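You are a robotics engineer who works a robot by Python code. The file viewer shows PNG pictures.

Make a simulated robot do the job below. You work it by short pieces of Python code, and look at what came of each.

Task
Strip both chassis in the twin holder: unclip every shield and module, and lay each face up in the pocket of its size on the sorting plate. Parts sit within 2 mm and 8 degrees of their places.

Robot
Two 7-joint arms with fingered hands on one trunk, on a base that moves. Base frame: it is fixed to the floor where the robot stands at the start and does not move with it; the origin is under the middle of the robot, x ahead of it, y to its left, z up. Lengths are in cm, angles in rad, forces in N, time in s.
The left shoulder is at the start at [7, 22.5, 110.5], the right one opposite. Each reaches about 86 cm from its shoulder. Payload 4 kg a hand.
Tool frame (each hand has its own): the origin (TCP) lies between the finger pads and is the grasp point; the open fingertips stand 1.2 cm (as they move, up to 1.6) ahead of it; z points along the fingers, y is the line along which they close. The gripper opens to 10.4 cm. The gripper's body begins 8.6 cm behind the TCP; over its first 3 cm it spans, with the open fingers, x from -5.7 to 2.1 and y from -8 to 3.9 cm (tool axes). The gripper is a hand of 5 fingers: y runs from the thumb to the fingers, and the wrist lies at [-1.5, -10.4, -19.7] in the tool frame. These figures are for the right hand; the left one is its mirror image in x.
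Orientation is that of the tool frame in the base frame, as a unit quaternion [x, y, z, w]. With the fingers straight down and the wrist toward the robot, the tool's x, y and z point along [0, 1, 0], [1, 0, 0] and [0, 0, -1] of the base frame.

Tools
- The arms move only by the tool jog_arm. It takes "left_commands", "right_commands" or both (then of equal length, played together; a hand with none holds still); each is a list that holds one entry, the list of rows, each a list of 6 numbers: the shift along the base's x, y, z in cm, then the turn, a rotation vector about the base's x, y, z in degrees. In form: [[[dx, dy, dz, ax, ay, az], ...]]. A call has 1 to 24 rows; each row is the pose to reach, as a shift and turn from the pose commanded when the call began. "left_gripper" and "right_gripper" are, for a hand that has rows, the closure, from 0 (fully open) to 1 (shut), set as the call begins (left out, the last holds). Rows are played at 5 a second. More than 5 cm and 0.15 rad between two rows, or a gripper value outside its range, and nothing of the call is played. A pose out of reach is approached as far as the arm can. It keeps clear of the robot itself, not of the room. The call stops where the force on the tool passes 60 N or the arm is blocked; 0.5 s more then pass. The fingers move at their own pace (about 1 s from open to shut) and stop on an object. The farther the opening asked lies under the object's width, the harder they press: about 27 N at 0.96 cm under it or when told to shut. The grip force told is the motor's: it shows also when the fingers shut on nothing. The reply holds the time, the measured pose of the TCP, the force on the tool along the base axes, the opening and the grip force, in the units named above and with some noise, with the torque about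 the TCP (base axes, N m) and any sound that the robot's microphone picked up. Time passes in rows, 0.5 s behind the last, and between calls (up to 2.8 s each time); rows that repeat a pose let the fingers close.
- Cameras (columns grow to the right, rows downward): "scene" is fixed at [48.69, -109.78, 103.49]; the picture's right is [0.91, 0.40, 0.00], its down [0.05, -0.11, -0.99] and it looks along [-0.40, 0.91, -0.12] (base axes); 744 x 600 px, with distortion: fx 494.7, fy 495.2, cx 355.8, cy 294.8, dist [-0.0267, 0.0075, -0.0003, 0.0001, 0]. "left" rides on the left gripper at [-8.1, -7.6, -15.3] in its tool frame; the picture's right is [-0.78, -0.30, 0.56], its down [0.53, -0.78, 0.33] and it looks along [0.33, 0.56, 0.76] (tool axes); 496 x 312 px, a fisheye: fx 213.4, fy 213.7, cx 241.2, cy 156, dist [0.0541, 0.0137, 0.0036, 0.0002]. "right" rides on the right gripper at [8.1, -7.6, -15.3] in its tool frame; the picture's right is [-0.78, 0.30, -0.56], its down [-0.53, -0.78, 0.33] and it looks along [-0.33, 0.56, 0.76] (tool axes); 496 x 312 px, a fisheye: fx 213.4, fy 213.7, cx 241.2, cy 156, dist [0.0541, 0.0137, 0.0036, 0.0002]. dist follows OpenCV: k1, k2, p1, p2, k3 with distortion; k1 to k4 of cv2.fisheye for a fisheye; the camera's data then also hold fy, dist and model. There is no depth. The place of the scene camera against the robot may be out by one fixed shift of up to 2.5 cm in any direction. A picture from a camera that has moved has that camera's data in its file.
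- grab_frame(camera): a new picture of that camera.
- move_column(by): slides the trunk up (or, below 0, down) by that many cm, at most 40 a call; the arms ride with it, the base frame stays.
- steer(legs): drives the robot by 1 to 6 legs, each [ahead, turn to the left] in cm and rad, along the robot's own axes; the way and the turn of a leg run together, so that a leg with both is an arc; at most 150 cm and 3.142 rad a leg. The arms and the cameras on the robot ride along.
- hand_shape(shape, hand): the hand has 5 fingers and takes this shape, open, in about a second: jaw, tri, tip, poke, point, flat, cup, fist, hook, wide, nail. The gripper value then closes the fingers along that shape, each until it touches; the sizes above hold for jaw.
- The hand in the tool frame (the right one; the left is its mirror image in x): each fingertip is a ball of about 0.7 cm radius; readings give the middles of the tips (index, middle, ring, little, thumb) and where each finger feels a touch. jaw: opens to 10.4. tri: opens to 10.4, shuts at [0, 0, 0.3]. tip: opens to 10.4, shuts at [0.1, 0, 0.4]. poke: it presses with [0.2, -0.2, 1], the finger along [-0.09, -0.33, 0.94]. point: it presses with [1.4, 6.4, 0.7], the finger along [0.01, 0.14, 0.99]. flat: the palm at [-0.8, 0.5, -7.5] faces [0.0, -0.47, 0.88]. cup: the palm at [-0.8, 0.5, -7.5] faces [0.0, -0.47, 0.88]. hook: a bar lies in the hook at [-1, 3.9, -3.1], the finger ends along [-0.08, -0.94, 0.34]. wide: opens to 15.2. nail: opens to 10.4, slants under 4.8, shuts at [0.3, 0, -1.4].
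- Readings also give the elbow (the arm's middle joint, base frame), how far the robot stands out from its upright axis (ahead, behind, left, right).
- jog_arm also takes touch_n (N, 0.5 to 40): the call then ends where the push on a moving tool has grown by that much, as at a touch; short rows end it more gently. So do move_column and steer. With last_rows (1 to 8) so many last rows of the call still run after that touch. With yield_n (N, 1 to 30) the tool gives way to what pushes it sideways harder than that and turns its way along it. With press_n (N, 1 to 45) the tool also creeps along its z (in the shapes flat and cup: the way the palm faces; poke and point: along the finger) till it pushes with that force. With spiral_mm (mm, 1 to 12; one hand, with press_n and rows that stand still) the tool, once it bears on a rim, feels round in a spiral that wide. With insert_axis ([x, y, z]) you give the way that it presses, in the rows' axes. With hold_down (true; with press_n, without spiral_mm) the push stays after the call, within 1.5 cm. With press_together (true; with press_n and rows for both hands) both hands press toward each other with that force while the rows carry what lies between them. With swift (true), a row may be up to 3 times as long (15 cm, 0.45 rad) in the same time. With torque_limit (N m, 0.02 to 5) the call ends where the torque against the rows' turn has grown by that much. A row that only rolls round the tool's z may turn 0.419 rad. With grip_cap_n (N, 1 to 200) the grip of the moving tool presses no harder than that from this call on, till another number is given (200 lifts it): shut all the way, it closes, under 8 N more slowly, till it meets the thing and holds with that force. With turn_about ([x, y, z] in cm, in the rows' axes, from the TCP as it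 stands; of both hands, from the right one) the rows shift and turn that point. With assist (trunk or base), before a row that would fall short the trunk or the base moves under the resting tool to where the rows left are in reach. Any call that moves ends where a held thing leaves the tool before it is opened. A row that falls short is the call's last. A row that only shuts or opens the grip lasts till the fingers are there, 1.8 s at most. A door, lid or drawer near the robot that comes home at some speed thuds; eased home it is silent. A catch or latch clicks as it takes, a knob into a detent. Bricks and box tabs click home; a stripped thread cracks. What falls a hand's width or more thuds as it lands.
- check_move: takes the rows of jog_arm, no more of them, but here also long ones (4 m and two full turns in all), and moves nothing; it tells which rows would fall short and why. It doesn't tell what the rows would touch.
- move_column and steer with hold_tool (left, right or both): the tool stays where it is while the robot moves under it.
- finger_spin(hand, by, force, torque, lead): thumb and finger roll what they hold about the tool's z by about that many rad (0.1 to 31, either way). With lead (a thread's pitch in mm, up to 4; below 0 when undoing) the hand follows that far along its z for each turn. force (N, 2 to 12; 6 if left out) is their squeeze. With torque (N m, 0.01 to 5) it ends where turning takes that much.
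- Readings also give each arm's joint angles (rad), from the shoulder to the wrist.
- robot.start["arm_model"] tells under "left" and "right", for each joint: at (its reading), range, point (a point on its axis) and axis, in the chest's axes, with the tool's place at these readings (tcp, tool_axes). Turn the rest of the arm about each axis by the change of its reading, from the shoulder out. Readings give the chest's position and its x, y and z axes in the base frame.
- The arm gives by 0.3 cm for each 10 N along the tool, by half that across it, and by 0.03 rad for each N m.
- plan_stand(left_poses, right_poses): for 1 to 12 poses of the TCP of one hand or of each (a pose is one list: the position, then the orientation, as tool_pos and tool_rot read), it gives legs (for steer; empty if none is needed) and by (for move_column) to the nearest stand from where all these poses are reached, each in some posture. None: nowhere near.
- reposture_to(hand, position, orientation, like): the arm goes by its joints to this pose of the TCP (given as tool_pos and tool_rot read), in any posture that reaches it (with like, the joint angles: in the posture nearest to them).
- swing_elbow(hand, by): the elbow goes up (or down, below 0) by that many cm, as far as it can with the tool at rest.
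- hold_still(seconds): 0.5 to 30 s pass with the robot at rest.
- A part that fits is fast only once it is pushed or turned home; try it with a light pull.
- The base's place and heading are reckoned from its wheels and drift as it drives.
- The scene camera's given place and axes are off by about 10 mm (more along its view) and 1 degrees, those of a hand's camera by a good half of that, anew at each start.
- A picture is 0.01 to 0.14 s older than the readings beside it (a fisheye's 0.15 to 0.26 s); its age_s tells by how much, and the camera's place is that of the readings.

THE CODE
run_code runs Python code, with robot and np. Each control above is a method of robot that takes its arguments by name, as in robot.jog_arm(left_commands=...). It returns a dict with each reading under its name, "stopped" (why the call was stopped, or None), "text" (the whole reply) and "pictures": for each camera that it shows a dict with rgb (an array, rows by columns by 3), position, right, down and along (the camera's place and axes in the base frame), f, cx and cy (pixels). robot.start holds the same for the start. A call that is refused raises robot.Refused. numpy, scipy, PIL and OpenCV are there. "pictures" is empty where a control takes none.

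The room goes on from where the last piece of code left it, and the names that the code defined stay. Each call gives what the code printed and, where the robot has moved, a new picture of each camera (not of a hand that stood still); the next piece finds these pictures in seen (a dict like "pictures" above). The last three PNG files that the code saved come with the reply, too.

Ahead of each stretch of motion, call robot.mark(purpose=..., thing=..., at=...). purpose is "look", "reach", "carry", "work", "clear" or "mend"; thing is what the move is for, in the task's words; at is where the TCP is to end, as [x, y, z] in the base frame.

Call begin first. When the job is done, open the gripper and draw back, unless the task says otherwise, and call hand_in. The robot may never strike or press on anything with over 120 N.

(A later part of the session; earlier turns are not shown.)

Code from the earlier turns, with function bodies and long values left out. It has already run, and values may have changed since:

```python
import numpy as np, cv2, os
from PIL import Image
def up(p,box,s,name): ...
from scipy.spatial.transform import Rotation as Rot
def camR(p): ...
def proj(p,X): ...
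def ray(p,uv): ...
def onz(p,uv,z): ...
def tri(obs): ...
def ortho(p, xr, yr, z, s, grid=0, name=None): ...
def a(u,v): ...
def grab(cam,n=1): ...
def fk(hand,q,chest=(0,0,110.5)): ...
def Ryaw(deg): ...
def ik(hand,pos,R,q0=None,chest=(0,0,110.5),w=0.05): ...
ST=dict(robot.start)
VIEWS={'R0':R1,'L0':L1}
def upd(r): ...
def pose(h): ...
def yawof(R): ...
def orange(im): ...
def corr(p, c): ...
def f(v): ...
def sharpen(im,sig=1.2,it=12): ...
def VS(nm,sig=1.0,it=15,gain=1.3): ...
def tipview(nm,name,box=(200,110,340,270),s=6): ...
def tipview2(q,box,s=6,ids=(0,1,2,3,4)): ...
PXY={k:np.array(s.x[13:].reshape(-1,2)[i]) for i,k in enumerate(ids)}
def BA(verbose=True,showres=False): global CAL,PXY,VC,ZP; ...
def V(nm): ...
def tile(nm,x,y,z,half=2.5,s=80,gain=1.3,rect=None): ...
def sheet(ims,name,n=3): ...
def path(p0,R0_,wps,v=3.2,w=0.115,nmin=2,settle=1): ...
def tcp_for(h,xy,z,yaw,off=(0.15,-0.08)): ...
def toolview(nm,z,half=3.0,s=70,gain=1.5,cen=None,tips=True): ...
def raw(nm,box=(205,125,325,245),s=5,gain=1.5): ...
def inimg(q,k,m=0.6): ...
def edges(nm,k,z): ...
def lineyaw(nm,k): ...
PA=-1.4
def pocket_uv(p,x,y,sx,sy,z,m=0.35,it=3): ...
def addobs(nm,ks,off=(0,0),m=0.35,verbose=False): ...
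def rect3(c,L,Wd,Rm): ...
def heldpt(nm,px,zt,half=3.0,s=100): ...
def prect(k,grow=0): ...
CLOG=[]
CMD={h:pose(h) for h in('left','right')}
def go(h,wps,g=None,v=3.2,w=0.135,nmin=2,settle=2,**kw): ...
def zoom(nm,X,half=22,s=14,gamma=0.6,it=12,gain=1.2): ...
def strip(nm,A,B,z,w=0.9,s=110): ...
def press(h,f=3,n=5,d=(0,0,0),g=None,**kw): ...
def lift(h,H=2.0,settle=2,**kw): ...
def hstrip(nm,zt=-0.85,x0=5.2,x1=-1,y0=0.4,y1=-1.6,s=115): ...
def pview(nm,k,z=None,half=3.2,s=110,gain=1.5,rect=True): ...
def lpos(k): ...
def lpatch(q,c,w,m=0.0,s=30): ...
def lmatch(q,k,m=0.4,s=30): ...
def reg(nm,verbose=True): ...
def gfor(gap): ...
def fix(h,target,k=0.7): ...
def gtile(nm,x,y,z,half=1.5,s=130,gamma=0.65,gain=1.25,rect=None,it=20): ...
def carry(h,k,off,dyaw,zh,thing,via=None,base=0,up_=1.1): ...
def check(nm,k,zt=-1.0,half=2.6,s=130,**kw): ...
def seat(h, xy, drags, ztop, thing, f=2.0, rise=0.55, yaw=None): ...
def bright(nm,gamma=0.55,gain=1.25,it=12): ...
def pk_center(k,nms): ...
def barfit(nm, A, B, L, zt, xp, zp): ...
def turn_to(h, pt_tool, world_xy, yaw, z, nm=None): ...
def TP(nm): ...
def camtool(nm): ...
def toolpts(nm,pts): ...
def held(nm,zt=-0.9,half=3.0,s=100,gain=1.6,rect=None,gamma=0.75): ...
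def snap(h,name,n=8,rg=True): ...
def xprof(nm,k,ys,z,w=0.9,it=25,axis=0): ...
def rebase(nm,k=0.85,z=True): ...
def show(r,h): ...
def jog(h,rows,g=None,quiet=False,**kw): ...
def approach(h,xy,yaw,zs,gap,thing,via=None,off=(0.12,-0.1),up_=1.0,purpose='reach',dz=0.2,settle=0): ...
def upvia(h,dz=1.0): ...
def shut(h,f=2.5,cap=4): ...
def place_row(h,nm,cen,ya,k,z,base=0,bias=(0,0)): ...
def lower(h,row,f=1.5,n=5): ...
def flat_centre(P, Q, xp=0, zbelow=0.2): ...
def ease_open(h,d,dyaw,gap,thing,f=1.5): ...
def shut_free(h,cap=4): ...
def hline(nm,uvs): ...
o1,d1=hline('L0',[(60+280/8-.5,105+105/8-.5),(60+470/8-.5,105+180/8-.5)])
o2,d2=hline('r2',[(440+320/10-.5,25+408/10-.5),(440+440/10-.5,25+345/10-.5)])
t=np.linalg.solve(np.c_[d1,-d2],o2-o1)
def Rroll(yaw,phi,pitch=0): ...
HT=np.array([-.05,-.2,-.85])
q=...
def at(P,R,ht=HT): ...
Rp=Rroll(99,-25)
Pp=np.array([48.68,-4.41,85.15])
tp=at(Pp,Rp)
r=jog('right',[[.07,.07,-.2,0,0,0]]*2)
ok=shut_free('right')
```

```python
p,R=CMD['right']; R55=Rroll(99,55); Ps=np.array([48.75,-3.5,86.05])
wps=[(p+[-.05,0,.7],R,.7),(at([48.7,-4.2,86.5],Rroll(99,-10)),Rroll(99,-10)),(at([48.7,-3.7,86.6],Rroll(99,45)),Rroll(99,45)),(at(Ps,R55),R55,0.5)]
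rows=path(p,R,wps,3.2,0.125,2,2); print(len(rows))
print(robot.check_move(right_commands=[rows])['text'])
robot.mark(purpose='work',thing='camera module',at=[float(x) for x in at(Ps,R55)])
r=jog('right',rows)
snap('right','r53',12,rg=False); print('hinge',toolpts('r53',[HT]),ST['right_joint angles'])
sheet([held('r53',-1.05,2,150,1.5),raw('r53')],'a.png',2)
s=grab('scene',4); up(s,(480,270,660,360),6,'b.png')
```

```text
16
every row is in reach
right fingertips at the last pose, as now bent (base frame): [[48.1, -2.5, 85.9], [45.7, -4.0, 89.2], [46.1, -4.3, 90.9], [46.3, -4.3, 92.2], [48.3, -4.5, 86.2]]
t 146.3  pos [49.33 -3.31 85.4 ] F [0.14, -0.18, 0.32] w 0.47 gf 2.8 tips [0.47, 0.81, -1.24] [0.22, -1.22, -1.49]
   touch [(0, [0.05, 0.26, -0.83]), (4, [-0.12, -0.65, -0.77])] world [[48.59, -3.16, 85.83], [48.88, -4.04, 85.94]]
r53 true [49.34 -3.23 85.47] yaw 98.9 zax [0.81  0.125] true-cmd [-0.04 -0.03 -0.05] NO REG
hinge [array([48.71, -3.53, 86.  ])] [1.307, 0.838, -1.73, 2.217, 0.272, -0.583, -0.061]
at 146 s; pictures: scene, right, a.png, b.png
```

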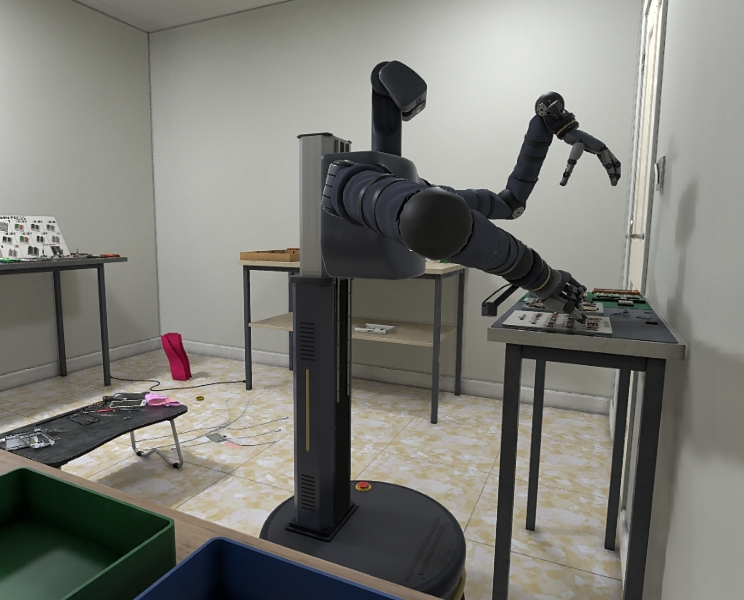

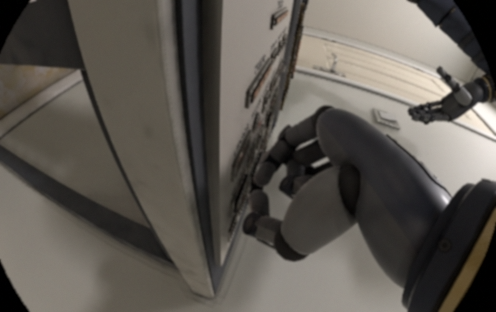

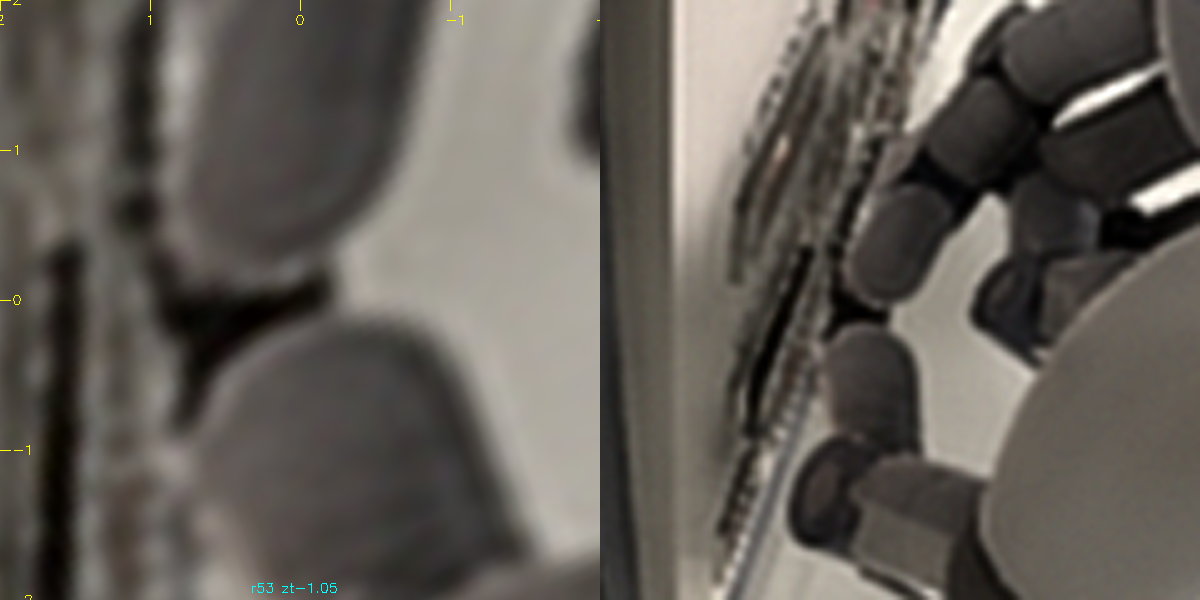

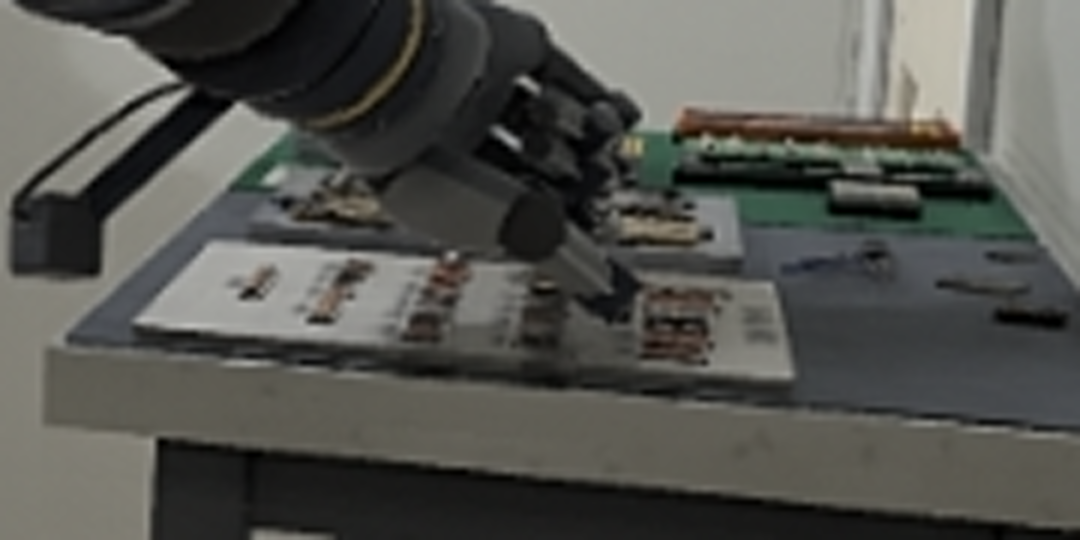

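```python
r=jog('right',[[0,0,-.15,0,0,0],[0,0,-.3,0,0,0]],quiet=True)
r=jog('right',[[0,0,0,0,0,0]]*6,press_n=1.5,insert_axis=[0,0,-1])
snap('right','r54',12,rg=False); print('hinge',toolpts('r54',[HT]))
sheet([held('r54',-1.05,2,150,1.7),raw('r54',gain=1.8)],'a.png',2)
```

```text
t 148.3  pos [49.55 -3.14 85.03] F [-0.08, -0.11, 0.54] w 0.33 gf 2.6 tips [0.47, 0.81, -1.24] [0.35, -1.19, -1.54]
   touch [(0, [-0.04, 0.31, -0.73]), (4, [-0.04, -0.61, -0.67])] world [[48.93, -2.92, 85.48], [49.13, -3.82, 85.45]]
r54 true [49.41 -3.25 84.93] yaw 99.0 zax [0.809 0.125] true-cmd [ 0.03 -0.05 -0.1 ] NO REG
hinge [array([48.78, -3.55, 85.46])]
at 148 s; pictures: scene, right, a.png
```

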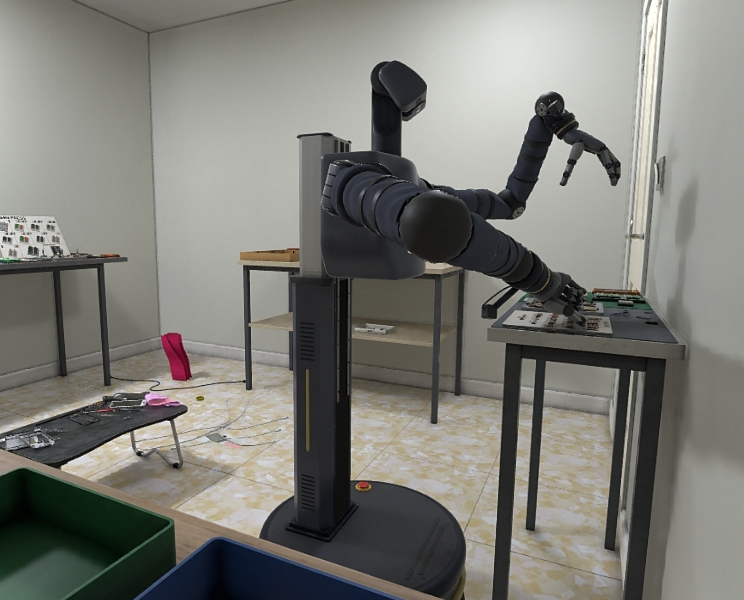

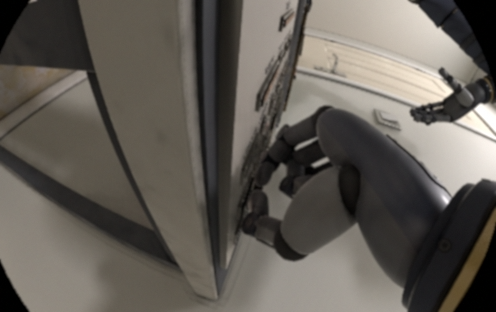

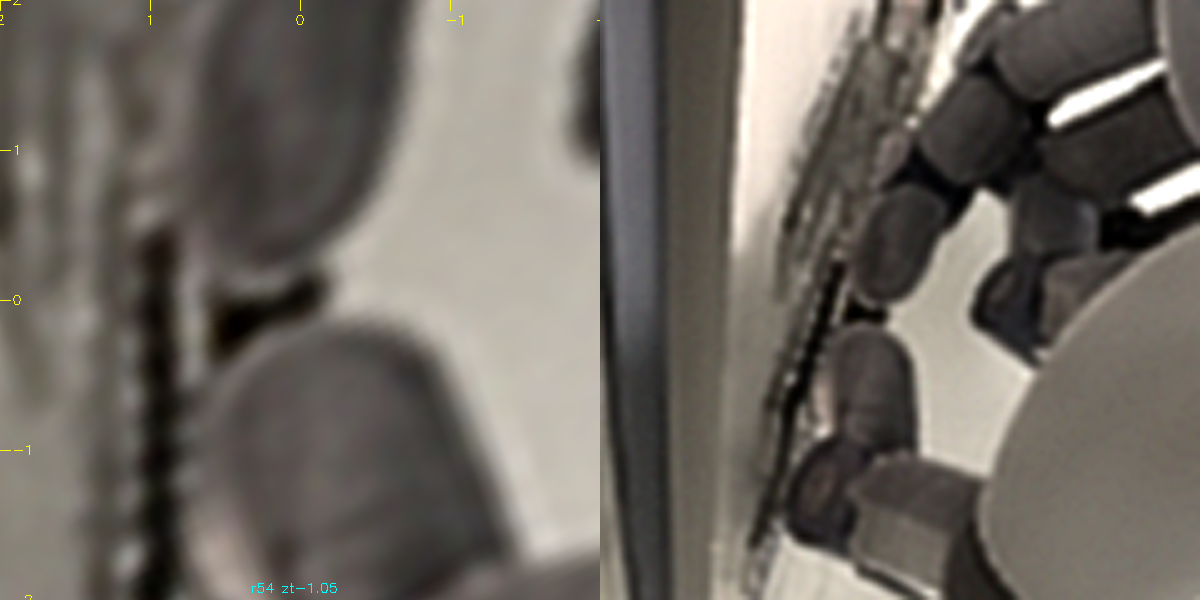

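```python
r=jog('right',[[-x,-x*.156,0,0,0,0] for x in(.08,.16,.24,.32,.32,.32)],press_n=1.2,insert_axis=[0,0,-1])
r=jog('right',[[0,0,0,0,0,0]]*2,g=gfor(1.8))
snap('right','r55',8,rg=False)
p,R=CMD['right']; R0_=Rroll(99,0)
robot.mark(purpose='clear',thing='camera module',at=[48.5,-3.3,86.3])
r=go('right',[(p+[0,0,1.2],R,.7),(at([48.5,-3.5,87.2],Rroll(99,30)),Rroll(99,30)),(at([48.5,-3.5,87.0],R0_),R0_)],w=0.125)
snap('right','r56',12)
sheet([held('r55',-1.05,2,150,1.7),gtile('r56',48.5,-3.5,85.3,2,150,gain=1.4)],'a.png',2)
```

```text
t 149.7  pos [49.11 -3.15 85.03] F [0.74, 0.65, 0.8] w 0.31 gf 3.0 tips [0.47, 0.81, -1.24] [0.35, -1.19, -1.54]
   touch [(0, [0.24, 0.42, -0.85]), (4, [-0.1, -0.75, -0.7])] world [[48.22, -2.86, 85.32], [48.72, -3.97, 85.52]]
t 151.2  pos [49.11 -3.16 85.01] F [0.06, -0.12, 0.43] w 1.68 gf 0.0 tips [0.28, 1.55, -1.26] [0.3, -1.63, -1.43]
r55 true [49.07 -3.28 84.95] yaw 99.0 zax [0.808 0.125] true-cmd [ 0.01 -0.03 -0.08] NO REG
t 154.0  pos [48.5  -3.19 86.18] F [-0.05, -0.36, -0.28] w 1.6 gf 0.2 tips [0.28, 1.55, -1.26] [0.3, -1.63, -1.43]
r56 true [48.31 -3.46 86.13] yaw 99.0 zax [-0.001  0.001] true-cmd [-0.11 -0.15 -0.02] reg
at 154 s; pictures: scene, right, a.png
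```

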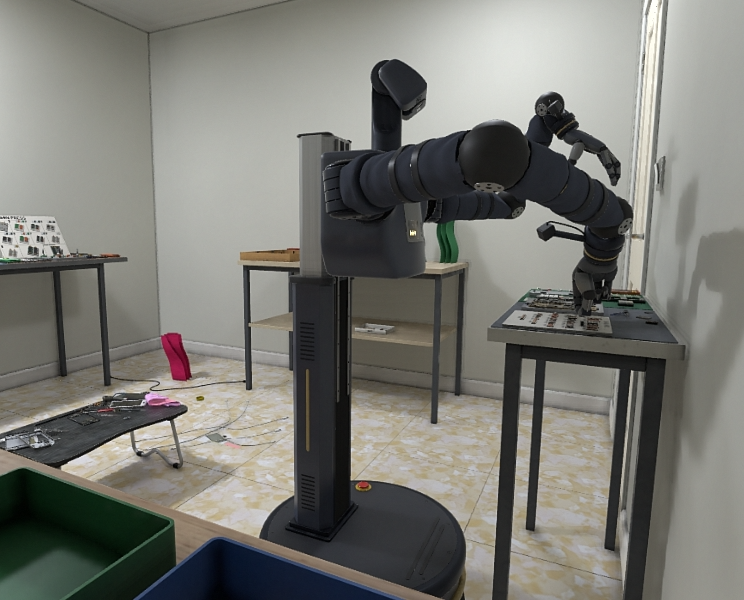

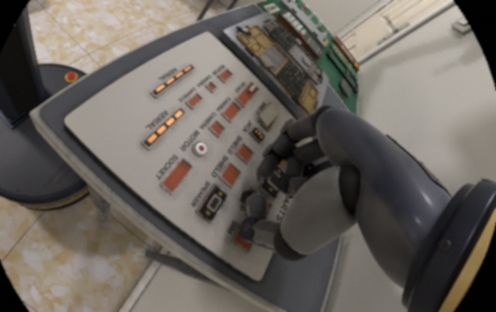

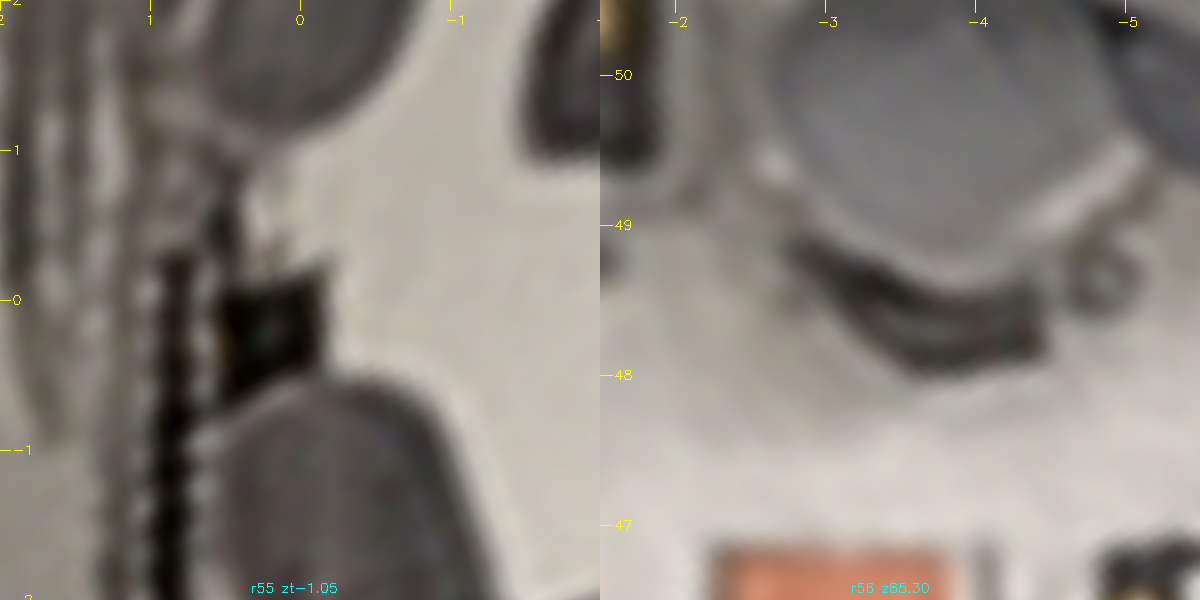

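```python
import inspect
sheet([zoom('r55',(48.45,-3.55,85.2),half=24,s=12),zoom('r56',(48.45,-3.55,85.2),half=24,s=12)],'a.png',2)
sc=grab('scene',8)
Image.fromarray(sc['rgb']).save('b.png')
Image.fromarray(cv2.resize(bright('r56')['rgb'],None,fx=3,fy=3,interpolation=cv2.INTER_CUBIC)).save('c.png')
```

```text
at 154 s; pictures: a.png, b.png, c.png
```

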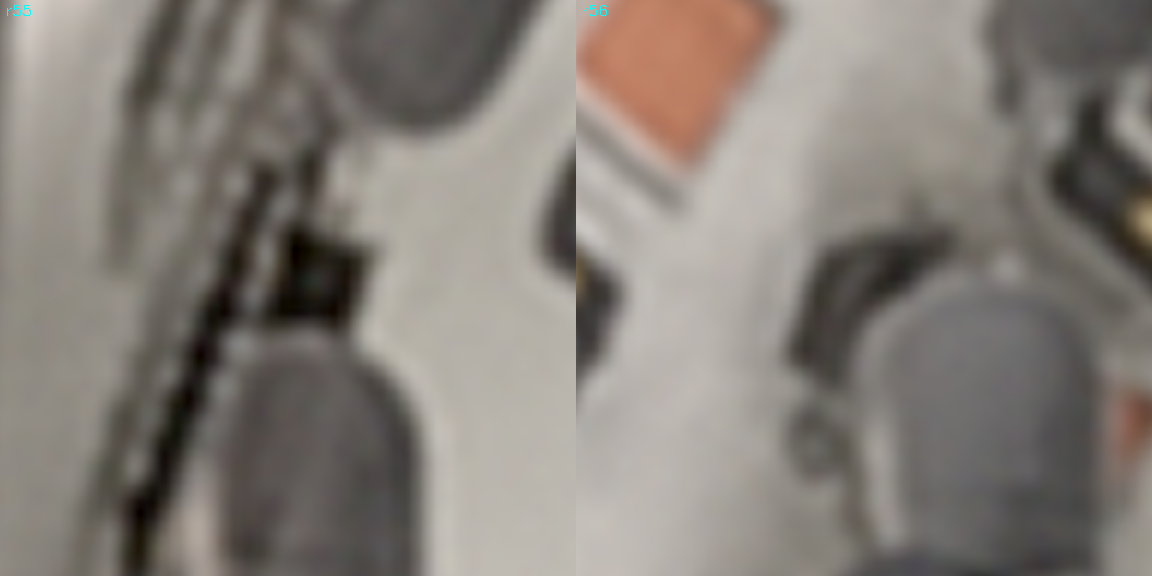

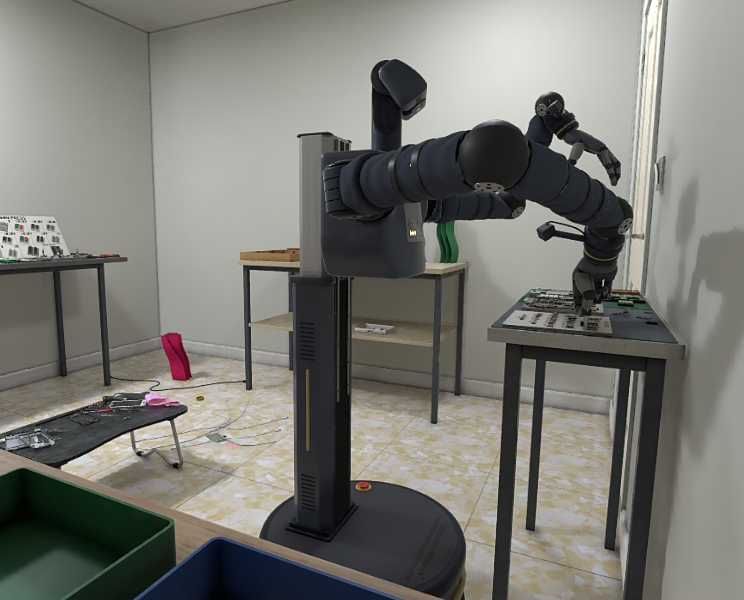

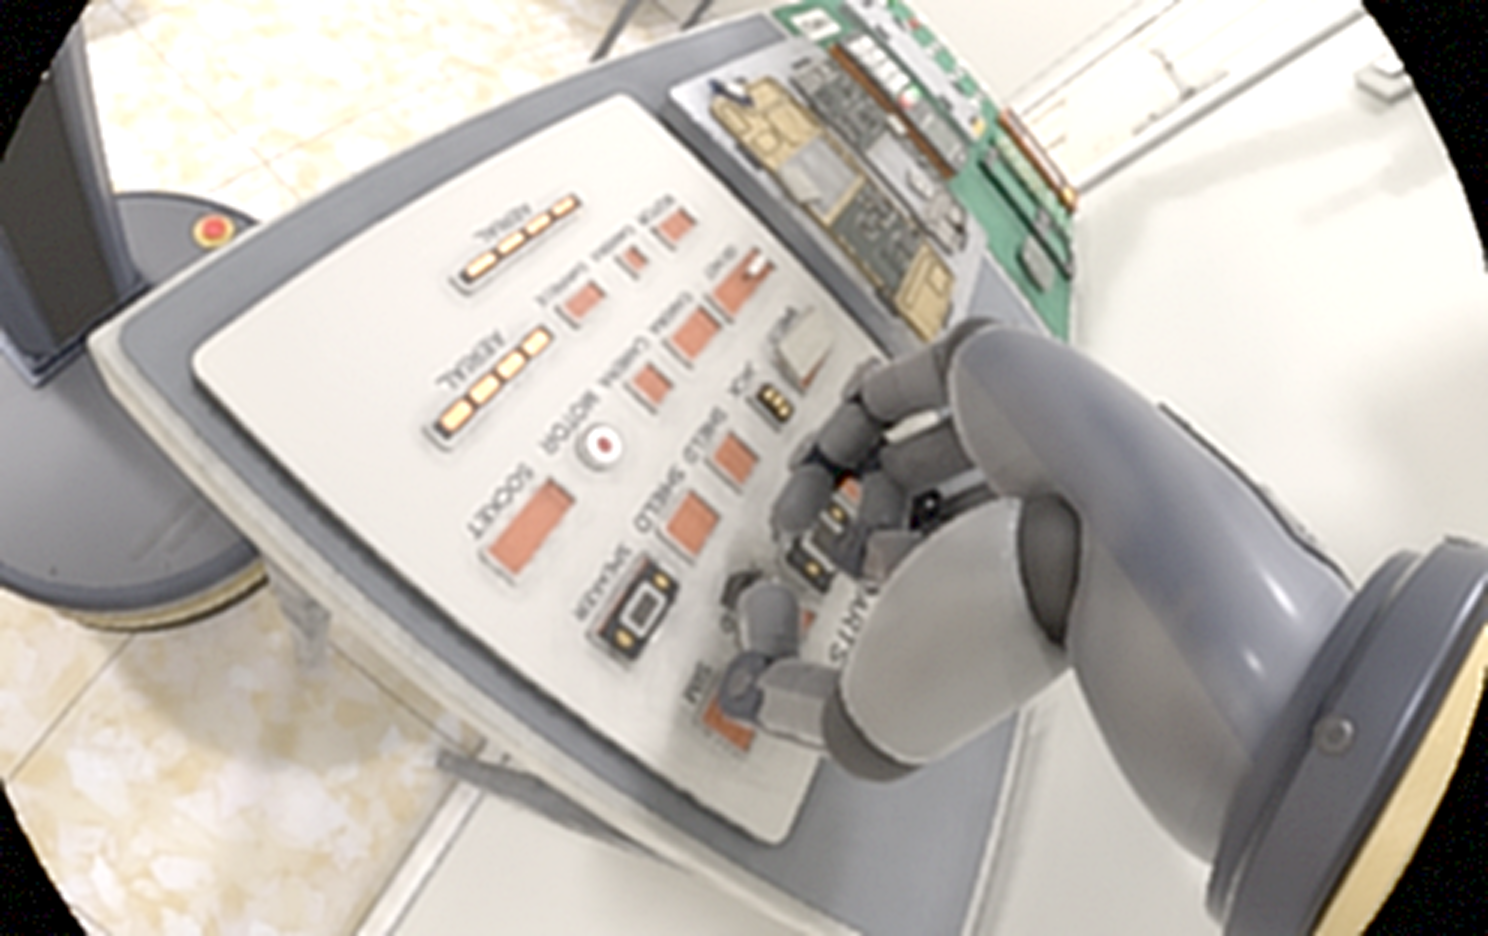

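```python
for e in CLOG[-9:]:
    print(e[0], 'n',len(e[1]), 'last',np.round(e[1][-1],2), 'g',e[2], e[3])
for nm in ['r50','r51','r52','r53','r54','r55','r56']:
    pp,R=TP(nm); print(nm,pp.round(2),'yaw %.1f'%yawof(R),'z',R[:,2].round(2),'w',VIEWS[nm]['w'], 'cam',V(nm)['position'].round(1))
    print('   tips', VIEWS[nm]['tips'].round(2).tolist())
sheet([zoom(nm,(48.45,-3.55,85.0),half=30,s=8) for nm in ['r51','r52','r53','r54','r55','r56']],'a.png',3)
print(ST.keys())
```

```text
right n 11 last [ 5.15 -1.65  0.21 -0.9  25.04 13.9 ] g 0.8563934426229508 {}
right n 2 last [ 0.07  0.07 -0.2   0.    0.    0.  ] g None {}
right n 2 last [0 0 0 0 0 0] g 1.0 {'grip_cap_n': 4}
right n 16 last [  1.06   1.01   1.32  12.51 -79.02   0.  ] g None {}
right n 2 last [ 0.   0.  -0.3  0.   0.   0. ] g None {}
right n 6 last [0 0 0 0 0 0] g None {'press_n': 1.5, 'insert_axis': [0, 0, -1]}
right n 6 last [-0.32 -0.05  0.    0.    0.    0.  ] g None {'press_n': 1.2, 'insert_axis': [0, 0, -1]}
right n 2 last [0 0 0 0 0 0] g 0.8481967213114754 {}
right n 13 last [-0.64 -0.06  1.12 -8.6  54.32 -0.  ] g None {}
r50 [43.13 -2.76 84.11] yaw 84.7 z [-0.  0. -1.] w 1.44 cam [34.2 -9.9 97.8]
   tips [[0.4, 1.36, -1.35], [-0.8, -0.34, -5.5], [-2.46, -0.57, -6.3], [-3.72, -0.67, -6.8], [0.22, -1.56, -1.6]]
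r51 [48.19 -4.34 84.4 ] yaw 98.9 z [-0.42 -0.06 -0.9 ] w 1.58 cam [ 47.8 -12.5 100.3]
   tips [[0.33, 1.54, -1.42], [-0.86, -0.42, -4.7], [-2.43, -0.59, -5.52], [-3.72, -0.85, -6.22], [0.15, -1.63, -1.44]]
r52 [48.26 -4.32 84.3 ] yaw 98.9 z [-0.42 -0.06 -0.91] w 0.49 cam [ 47.9 -12.5 100.2]
   tips [[0.47, 0.81, -1.24], [-0.8, -0.35, -5.36], [-2.51, -0.66, -5.95], [-3.68, -0.73, -6.61], [0.22, -1.22, -1.49]]
r53 [49.34 -3.23 85.47] yaw 98.9 z [ 0.81  0.12 -0.57] w 0.47 cam [ 34.8 -13.5  86.6]
   tips [[0.47, 0.81, -1.24], [-0.97, -0.43, -5.34], [-2.51, -0.65, -6.17], [-3.56, -0.75, -6.67], [0.22, -1.22, -1.49]]
r54 [49.41 -3.25 84.93] yaw 99.0 z [ 0.81  0.13 -0.57] w 0.33 cam [ 34.9 -13.6  86.1]
   tips [[0.47, 0.81, -1.24], [-0.97, -0.43, -5.34], [-2.51, -0.65, -6.17], [-3.56, -0.75, -6.67], [0.35, -1.19, -1.54]]
r55 [49.07 -3.28 84.95] yaw 99.0 z [ 0.81  0.13 -0.58] w 1.68 cam [ 34.5 -13.6  86.1]
   tips [[0.28, 1.55, -1.26], [-0.89, -0.39, -4.81], [-2.48, -0.54, -5.55], [-3.58, -0.91, -6.18], [0.3, -1.63, -1.43]]
r56 [48.31 -3.46 86.13] yaw 99.0 z [-0.  0. -1.] w 1.6 cam [ 41.4 -12.6  99.9]
   tips [[0.28, 1.55, -1.26], [-0.89, -0.39, -4.81], [-2.51, -0.61, -5.6], [-3.58, -0.91, -6.18], [0.3, -1.63, -1.43]]
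dict_keys(['stopped', 'text', 'time_s', 'left_tool_pos', 'left_tool_rot', 'left_wrist_force', 'left_ft_torque', 'left_gripper_width', 'left_gripper_force', 'left_shape', 'left_fingertips', 'left_joint angles', 'left_elbow', 'right_tool_pos', 'right_tool_rot', 'right_wrist_force', 'right_ft_torque', 'right_gripper_width', 'right_gripper_force', 'right_shape', 'right_fingertips', 'right_joint angles', 'right_elbow', 'trunk travel left (down, up)', 'robot x, y, heading', 'stands out', 'chest position', 'chest axes', 'pictures', 'arm_model', "right joints allow a turn about the tool's z of", 'left_mean force', 'right_mean force', 'right_touch'])
at 154 s; pictures: a.png
```

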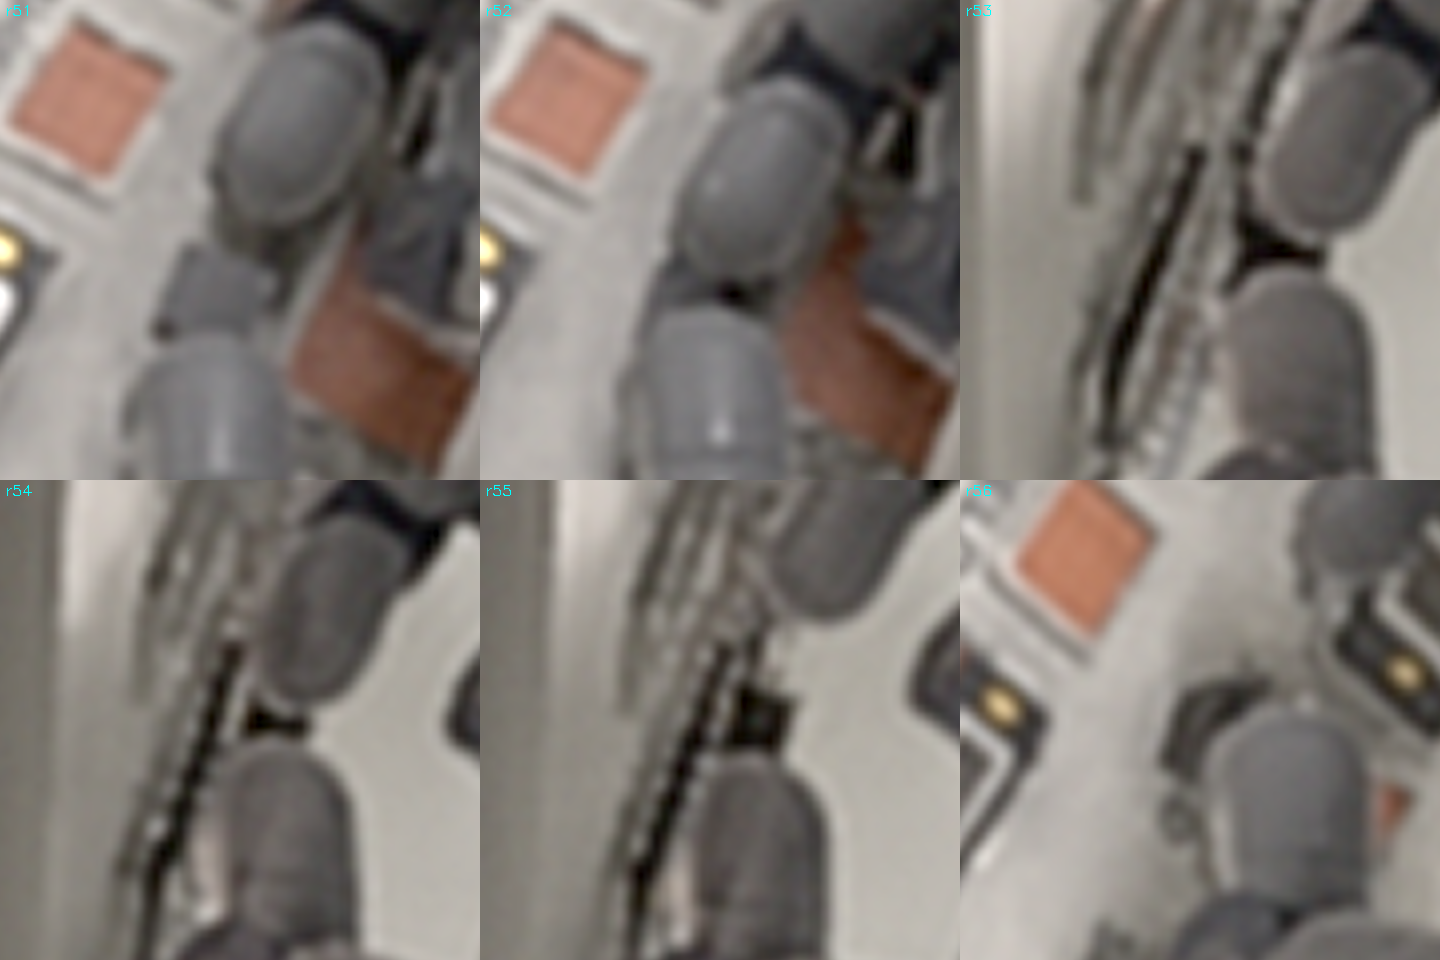

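```python
h='right'
rebase('r56')
R=Ryaw(99); o=R@np.array([0.35,-0.2,0])
def tipsat(x,y,zn): return np.array([x,y,zn-0.68])-o
yc=-3.55
robot.mark(purpose='work',thing='camera module',at=[float(v) for v in tipsat(48.5,yc-.05,85.35)])
r=go(h,[(tipsat(49.9,yc+.2,86.3),R,0.9),(tipsat(49.8,yc+.2,85.35),R,0.5),(tipsat(48.5,yc,85.35),R,0.25)],g=1.0,settle=2)
snap(h,'r57')
sheet([zoom('r57',(48.0,-3.55,85.0),half=30,s=10),gtile('r57',48,-3.6,85.24,half=2,s=150)],'a.png',2)
```

```text
t 156.7  pos [48.84 -3.15 84.75] F [-0.08, 0.26, -0.04] w 0.0 gf 3.9 tips [0.43, 0.32, -1.34] [0.19, -0.65, -1.54]
r57 true [48.83 -3.35 84.63] yaw 99.0 zax [-0.001 -0.001] true-cmd [ 0.02 -0.06 -0.04] reg
at 157 s; pictures: scene, right, a.png
```

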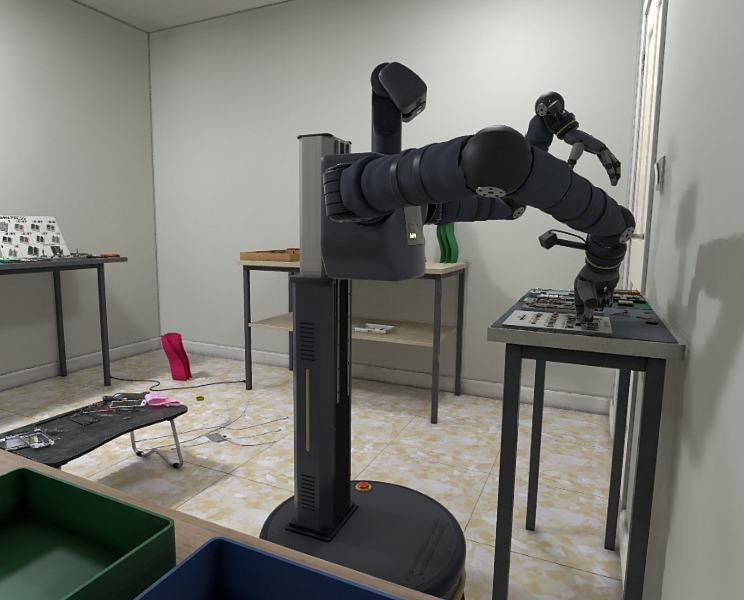

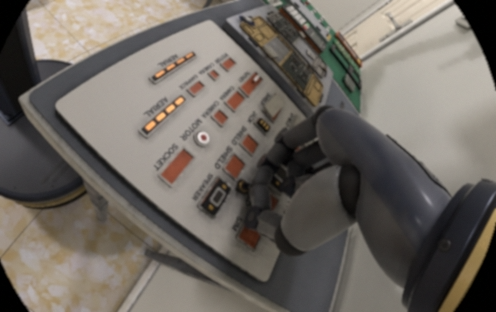

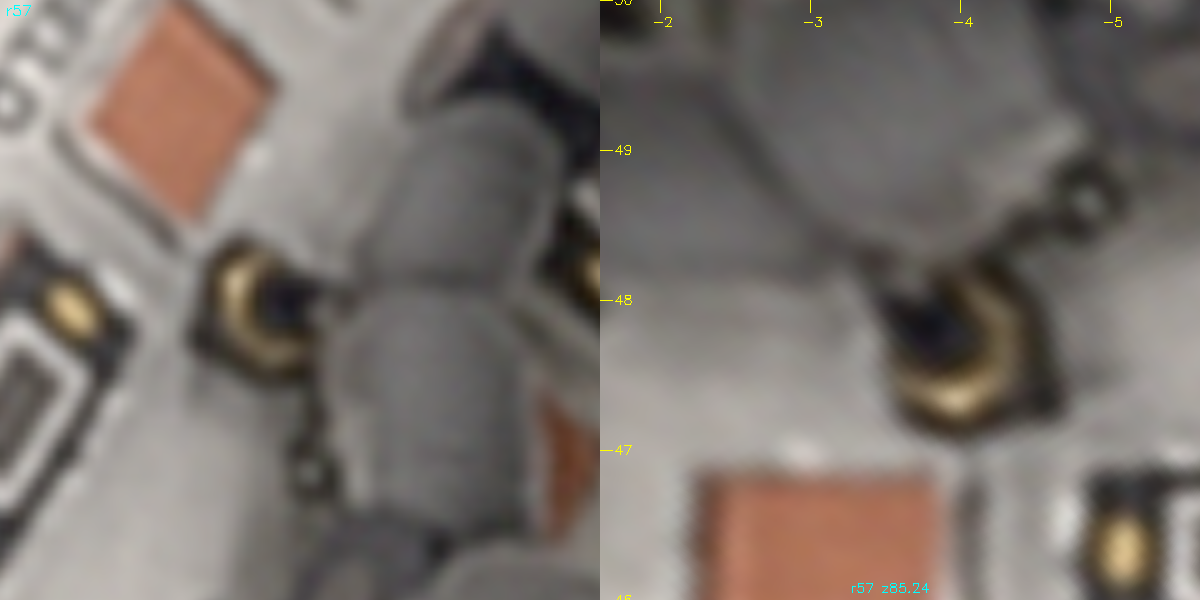

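```python
def boxpts(cx,cy,L,W,a,z0,z1):
    u=np.array([np.cos(np.radians(a)),np.sin(np.radians(a))]); v=np.array([-u[1],u[0]])
    c=[np.array([cx,cy])+i*L/2*u+j*W/2*v for i,j in((1,1),(1,-1),(-1,-1),(-1,1))]
    return [np.r_[p,z0] for p in c],[np.r_[p,z1] for p in c]
def zbox(nm,X,boxes=(),circs=(),half=16,s=18,gamma=0.6,gain=1.2,it=16):
    im=zoom(nm,X,half,s,gamma,it,gain); q=V(nm); uv0=proj(q,np.array(X,float))
    f=lambda P:((proj(q,np.array(P,float))-uv0+half)*s*16).astype(np.int32)
    for b in boxes:
        lo,hi=boxpts(*b)
        cv2.polylines(im,[np.array([f(p) for p in hi])],True,(0,255,0),1,cv2.LINE_AA,4)
        cv2.polylines(im,[np.array([f(p) for p in lo])],True,(0,160,255),1,cv2.LINE_AA,4)
    for cx,cy,rr,z in circs:
        cv2.polylines(im,[np.array([f([cx+rr*np.cos(t),cy+rr*np.sin(t),z]) for t in np.linspace(0,6.283,30)])],True,(255,0,255),1,cv2.LINE_AA,4)
    return im
sheet([zbox('r57',(47.75,-3.9,85.1)),zbox('r57',(47.75,-3.9,85.1),[(47.78,-3.85,0.95,0.95,12,84.79,85.17)],[(47.78,-3.85,0.36,85.35)])],'a.png',2)
```

```text
at 157 s; pictures: a.png
```

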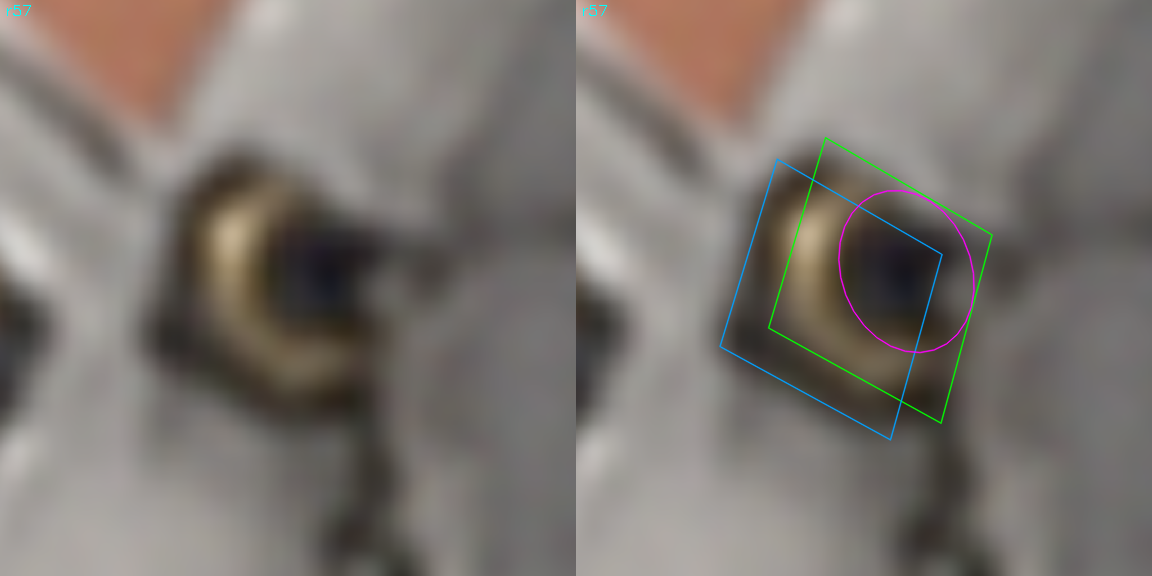

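```python
rebase('r57')
tp,tR=tcp_for(h,(47.80,-3.85),84.79+0.06-0.68,100,off=(0.2,-0.1))
robot.mark(purpose='reach',thing='camera module',at=[float(v) for v in tp])
p,R=CMD[h]
r=go(h,[(p+[0,-.1,.25],R,0.3),(tp+[0,0,.7],tR,0.5),(tp,tR,0.35)],g=gfor(1.5),settle=2)
snap(h,'r58')
print(toolpts('r58',[VIEWS['r58']['tips'][0],VIEWS['r58']['tips'][4]]))
sheet([zbox('r58',(47.75,-3.9,85.1),half=24,s=12),zbox('r58',(47.75,-3.9,85.1),[(47.78,-3.85,0.92,0.92,12,84.79,85.1)],half=24,s=12)],'a.png',2)
```

```text
t 158.4  pos [48.09 -3.31 84.26] F [0.28, 0.12, -0.25] w 1.4 gf 0.0 tips [0.26, 1.42, -1.43] [0.2, -1.49, -1.49]
r58 true [47.99 -3.71 84.18] yaw 99.8 zax [-0.001  0.002] true-cmd [0.01 0.01 0.01] reg
[array([47.49, -2.35, 85.61]), array([48.05, -5.21, 85.66])]
at 158 s; pictures: scene, right, a.png
```

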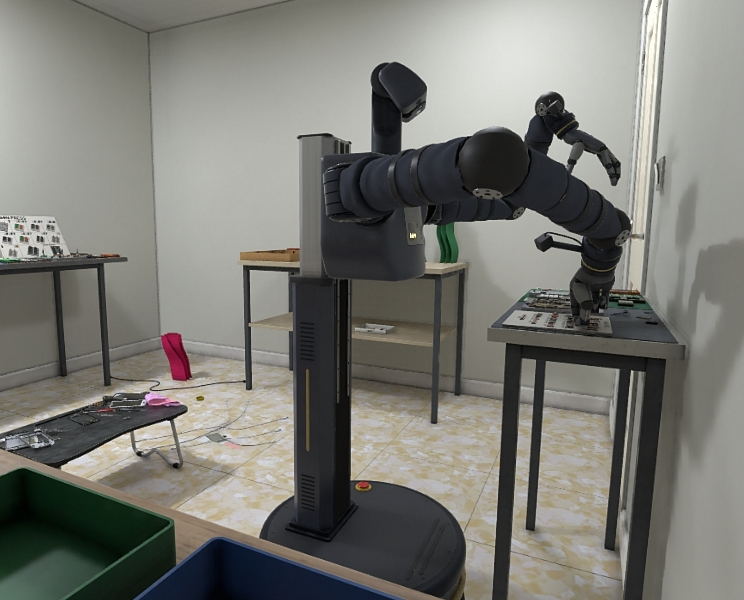

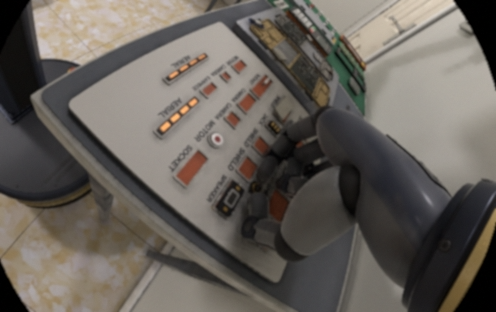

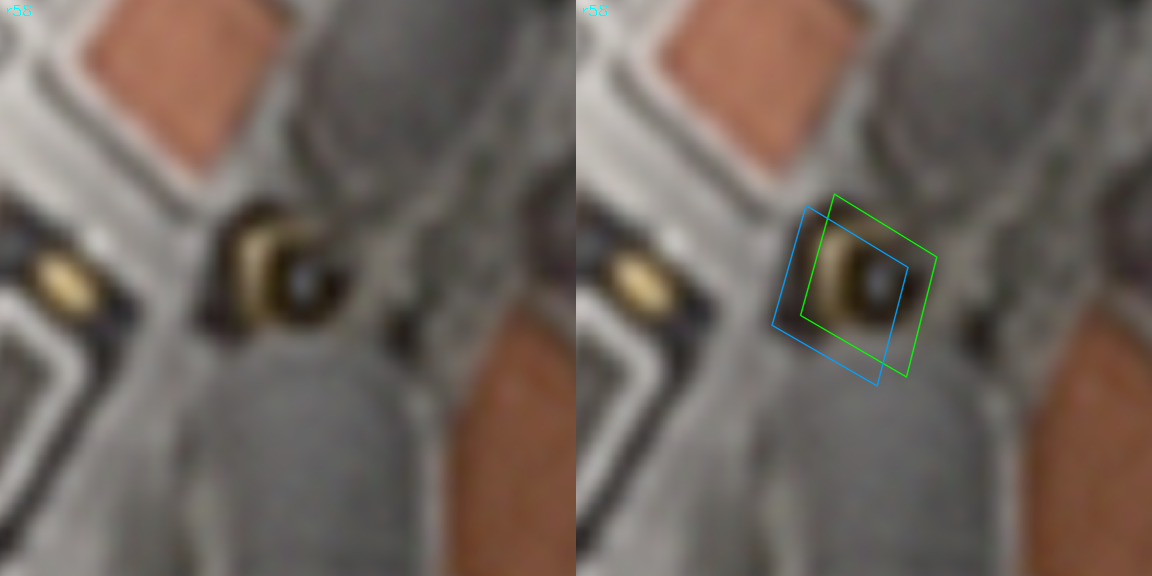

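```python
ok=shut_free(h); print(ok, ST['right_touch'])
snap(h,'r59')
sheet([zbox('r59',(47.75,-3.9,85.1),half=24,s=12),zbox('r59',(47.75,-3.9,85.1),[(47.78,-3.85,0.92,0.92,12,84.79,85.1)],half=24,s=12)],'a.png',2)
```

```text
t 159.7  pos [48.19 -3.35 84.17] F [0.16, 0.21, 0.55] w 0.58 gf 4.4 tips [0.43, 0.88, -1.3] [0.33, -1.29, -1.53]
   touch [(0, [-0.02, 0.37, -0.91]), (4, [0.05, -0.59, -0.87])] world [[48.14, -2.98, 85.08], [48.24, -3.94, 85.04]]
True [[-0.02, 0.37, -0.91], None, None, None, [0.05, -0.59, -0.87]]
r59 true [48.02 -3.7  84.24] yaw 99.8 zax [-0.  0.] true-cmd [0.04 0.02 0.07] reg
at 160 s; pictures: scene, right, a.png
```

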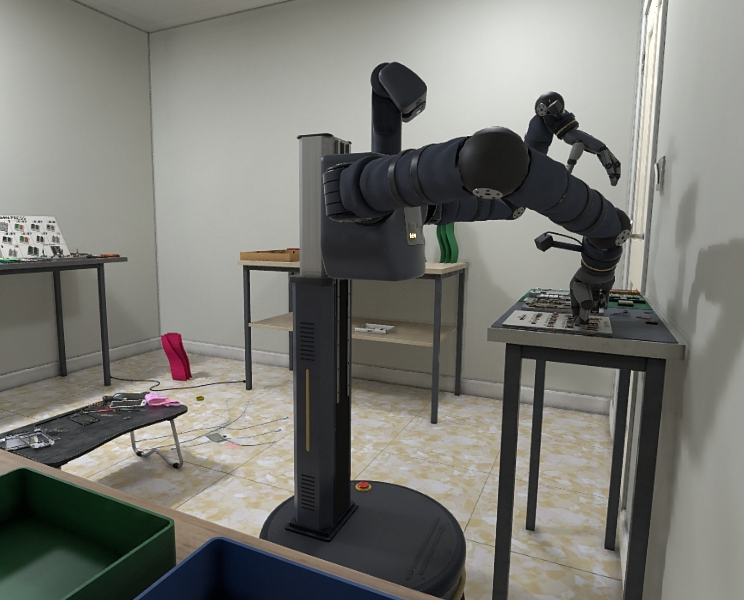

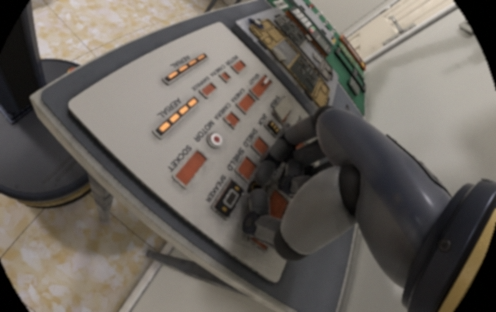

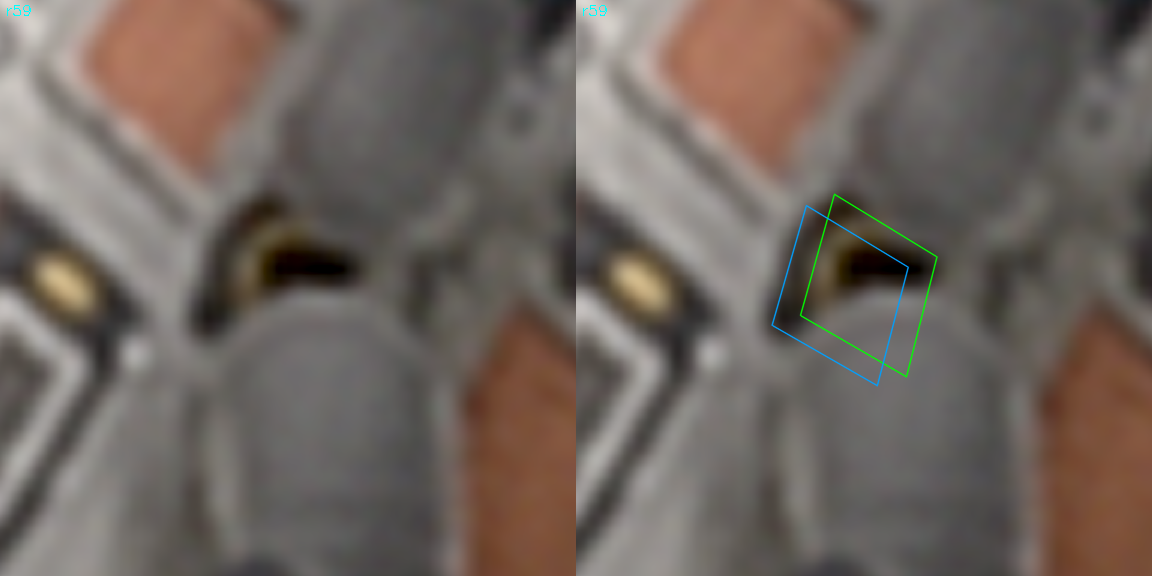

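```python
rebase('r59',k=.6)
r,tp=carry(h,13,(0.27,-0.11),1.5,84.62,'camera module',via=[upvia(h,0.9)],base=90,up_=0.7)
snap(h,'r60')
def inhand(nm,cen,ya,L,W,zb,zt):
    pp,R=TP(nm); c=pp+R@np.array([cen[0],cen[1],zb]); return (c[0],c[1],L,W,yawof(R)+ya,c[2],c[2]+zt)
b=inhand('r60',(0.27,-0.11),2,0.92,0.92,-0.55,0.31); print(np.round(b,2))
pk=(*PXY[13],1.05,1.05,PA,84.79,84.92)
sheet([zbox('r60',(*PXY[13],85.1),half=24,s=12),zbox('r60',(*PXY[13],85.1),[b,pk],half=24,s=12)],'a.png',2)
```

```text
t 161.3  pos [43.18  0.37 84.39] F [0.26, 0.26, 0.27] w 0.55 gf 3.8 tips [0.43, 0.88, -1.3] [0.22, -1.24, -1.5]
   touch [(0, [-0.06, 0.38, -0.82]), (4, [-0.09, -0.57, -0.8])] world [[43.26, 0.75, 85.21], [43.24, -0.2, 85.19]]
r60 true [43.18  0.08 84.51] yaw 87.0 zax [ 0.001 -0.004] true-cmd [-0.04  0.01 -0.11] reg
[42.91 -0.01  0.92  0.92 89.04 85.07 85.38]
at 161 s; pictures: scene, right, a.png
```

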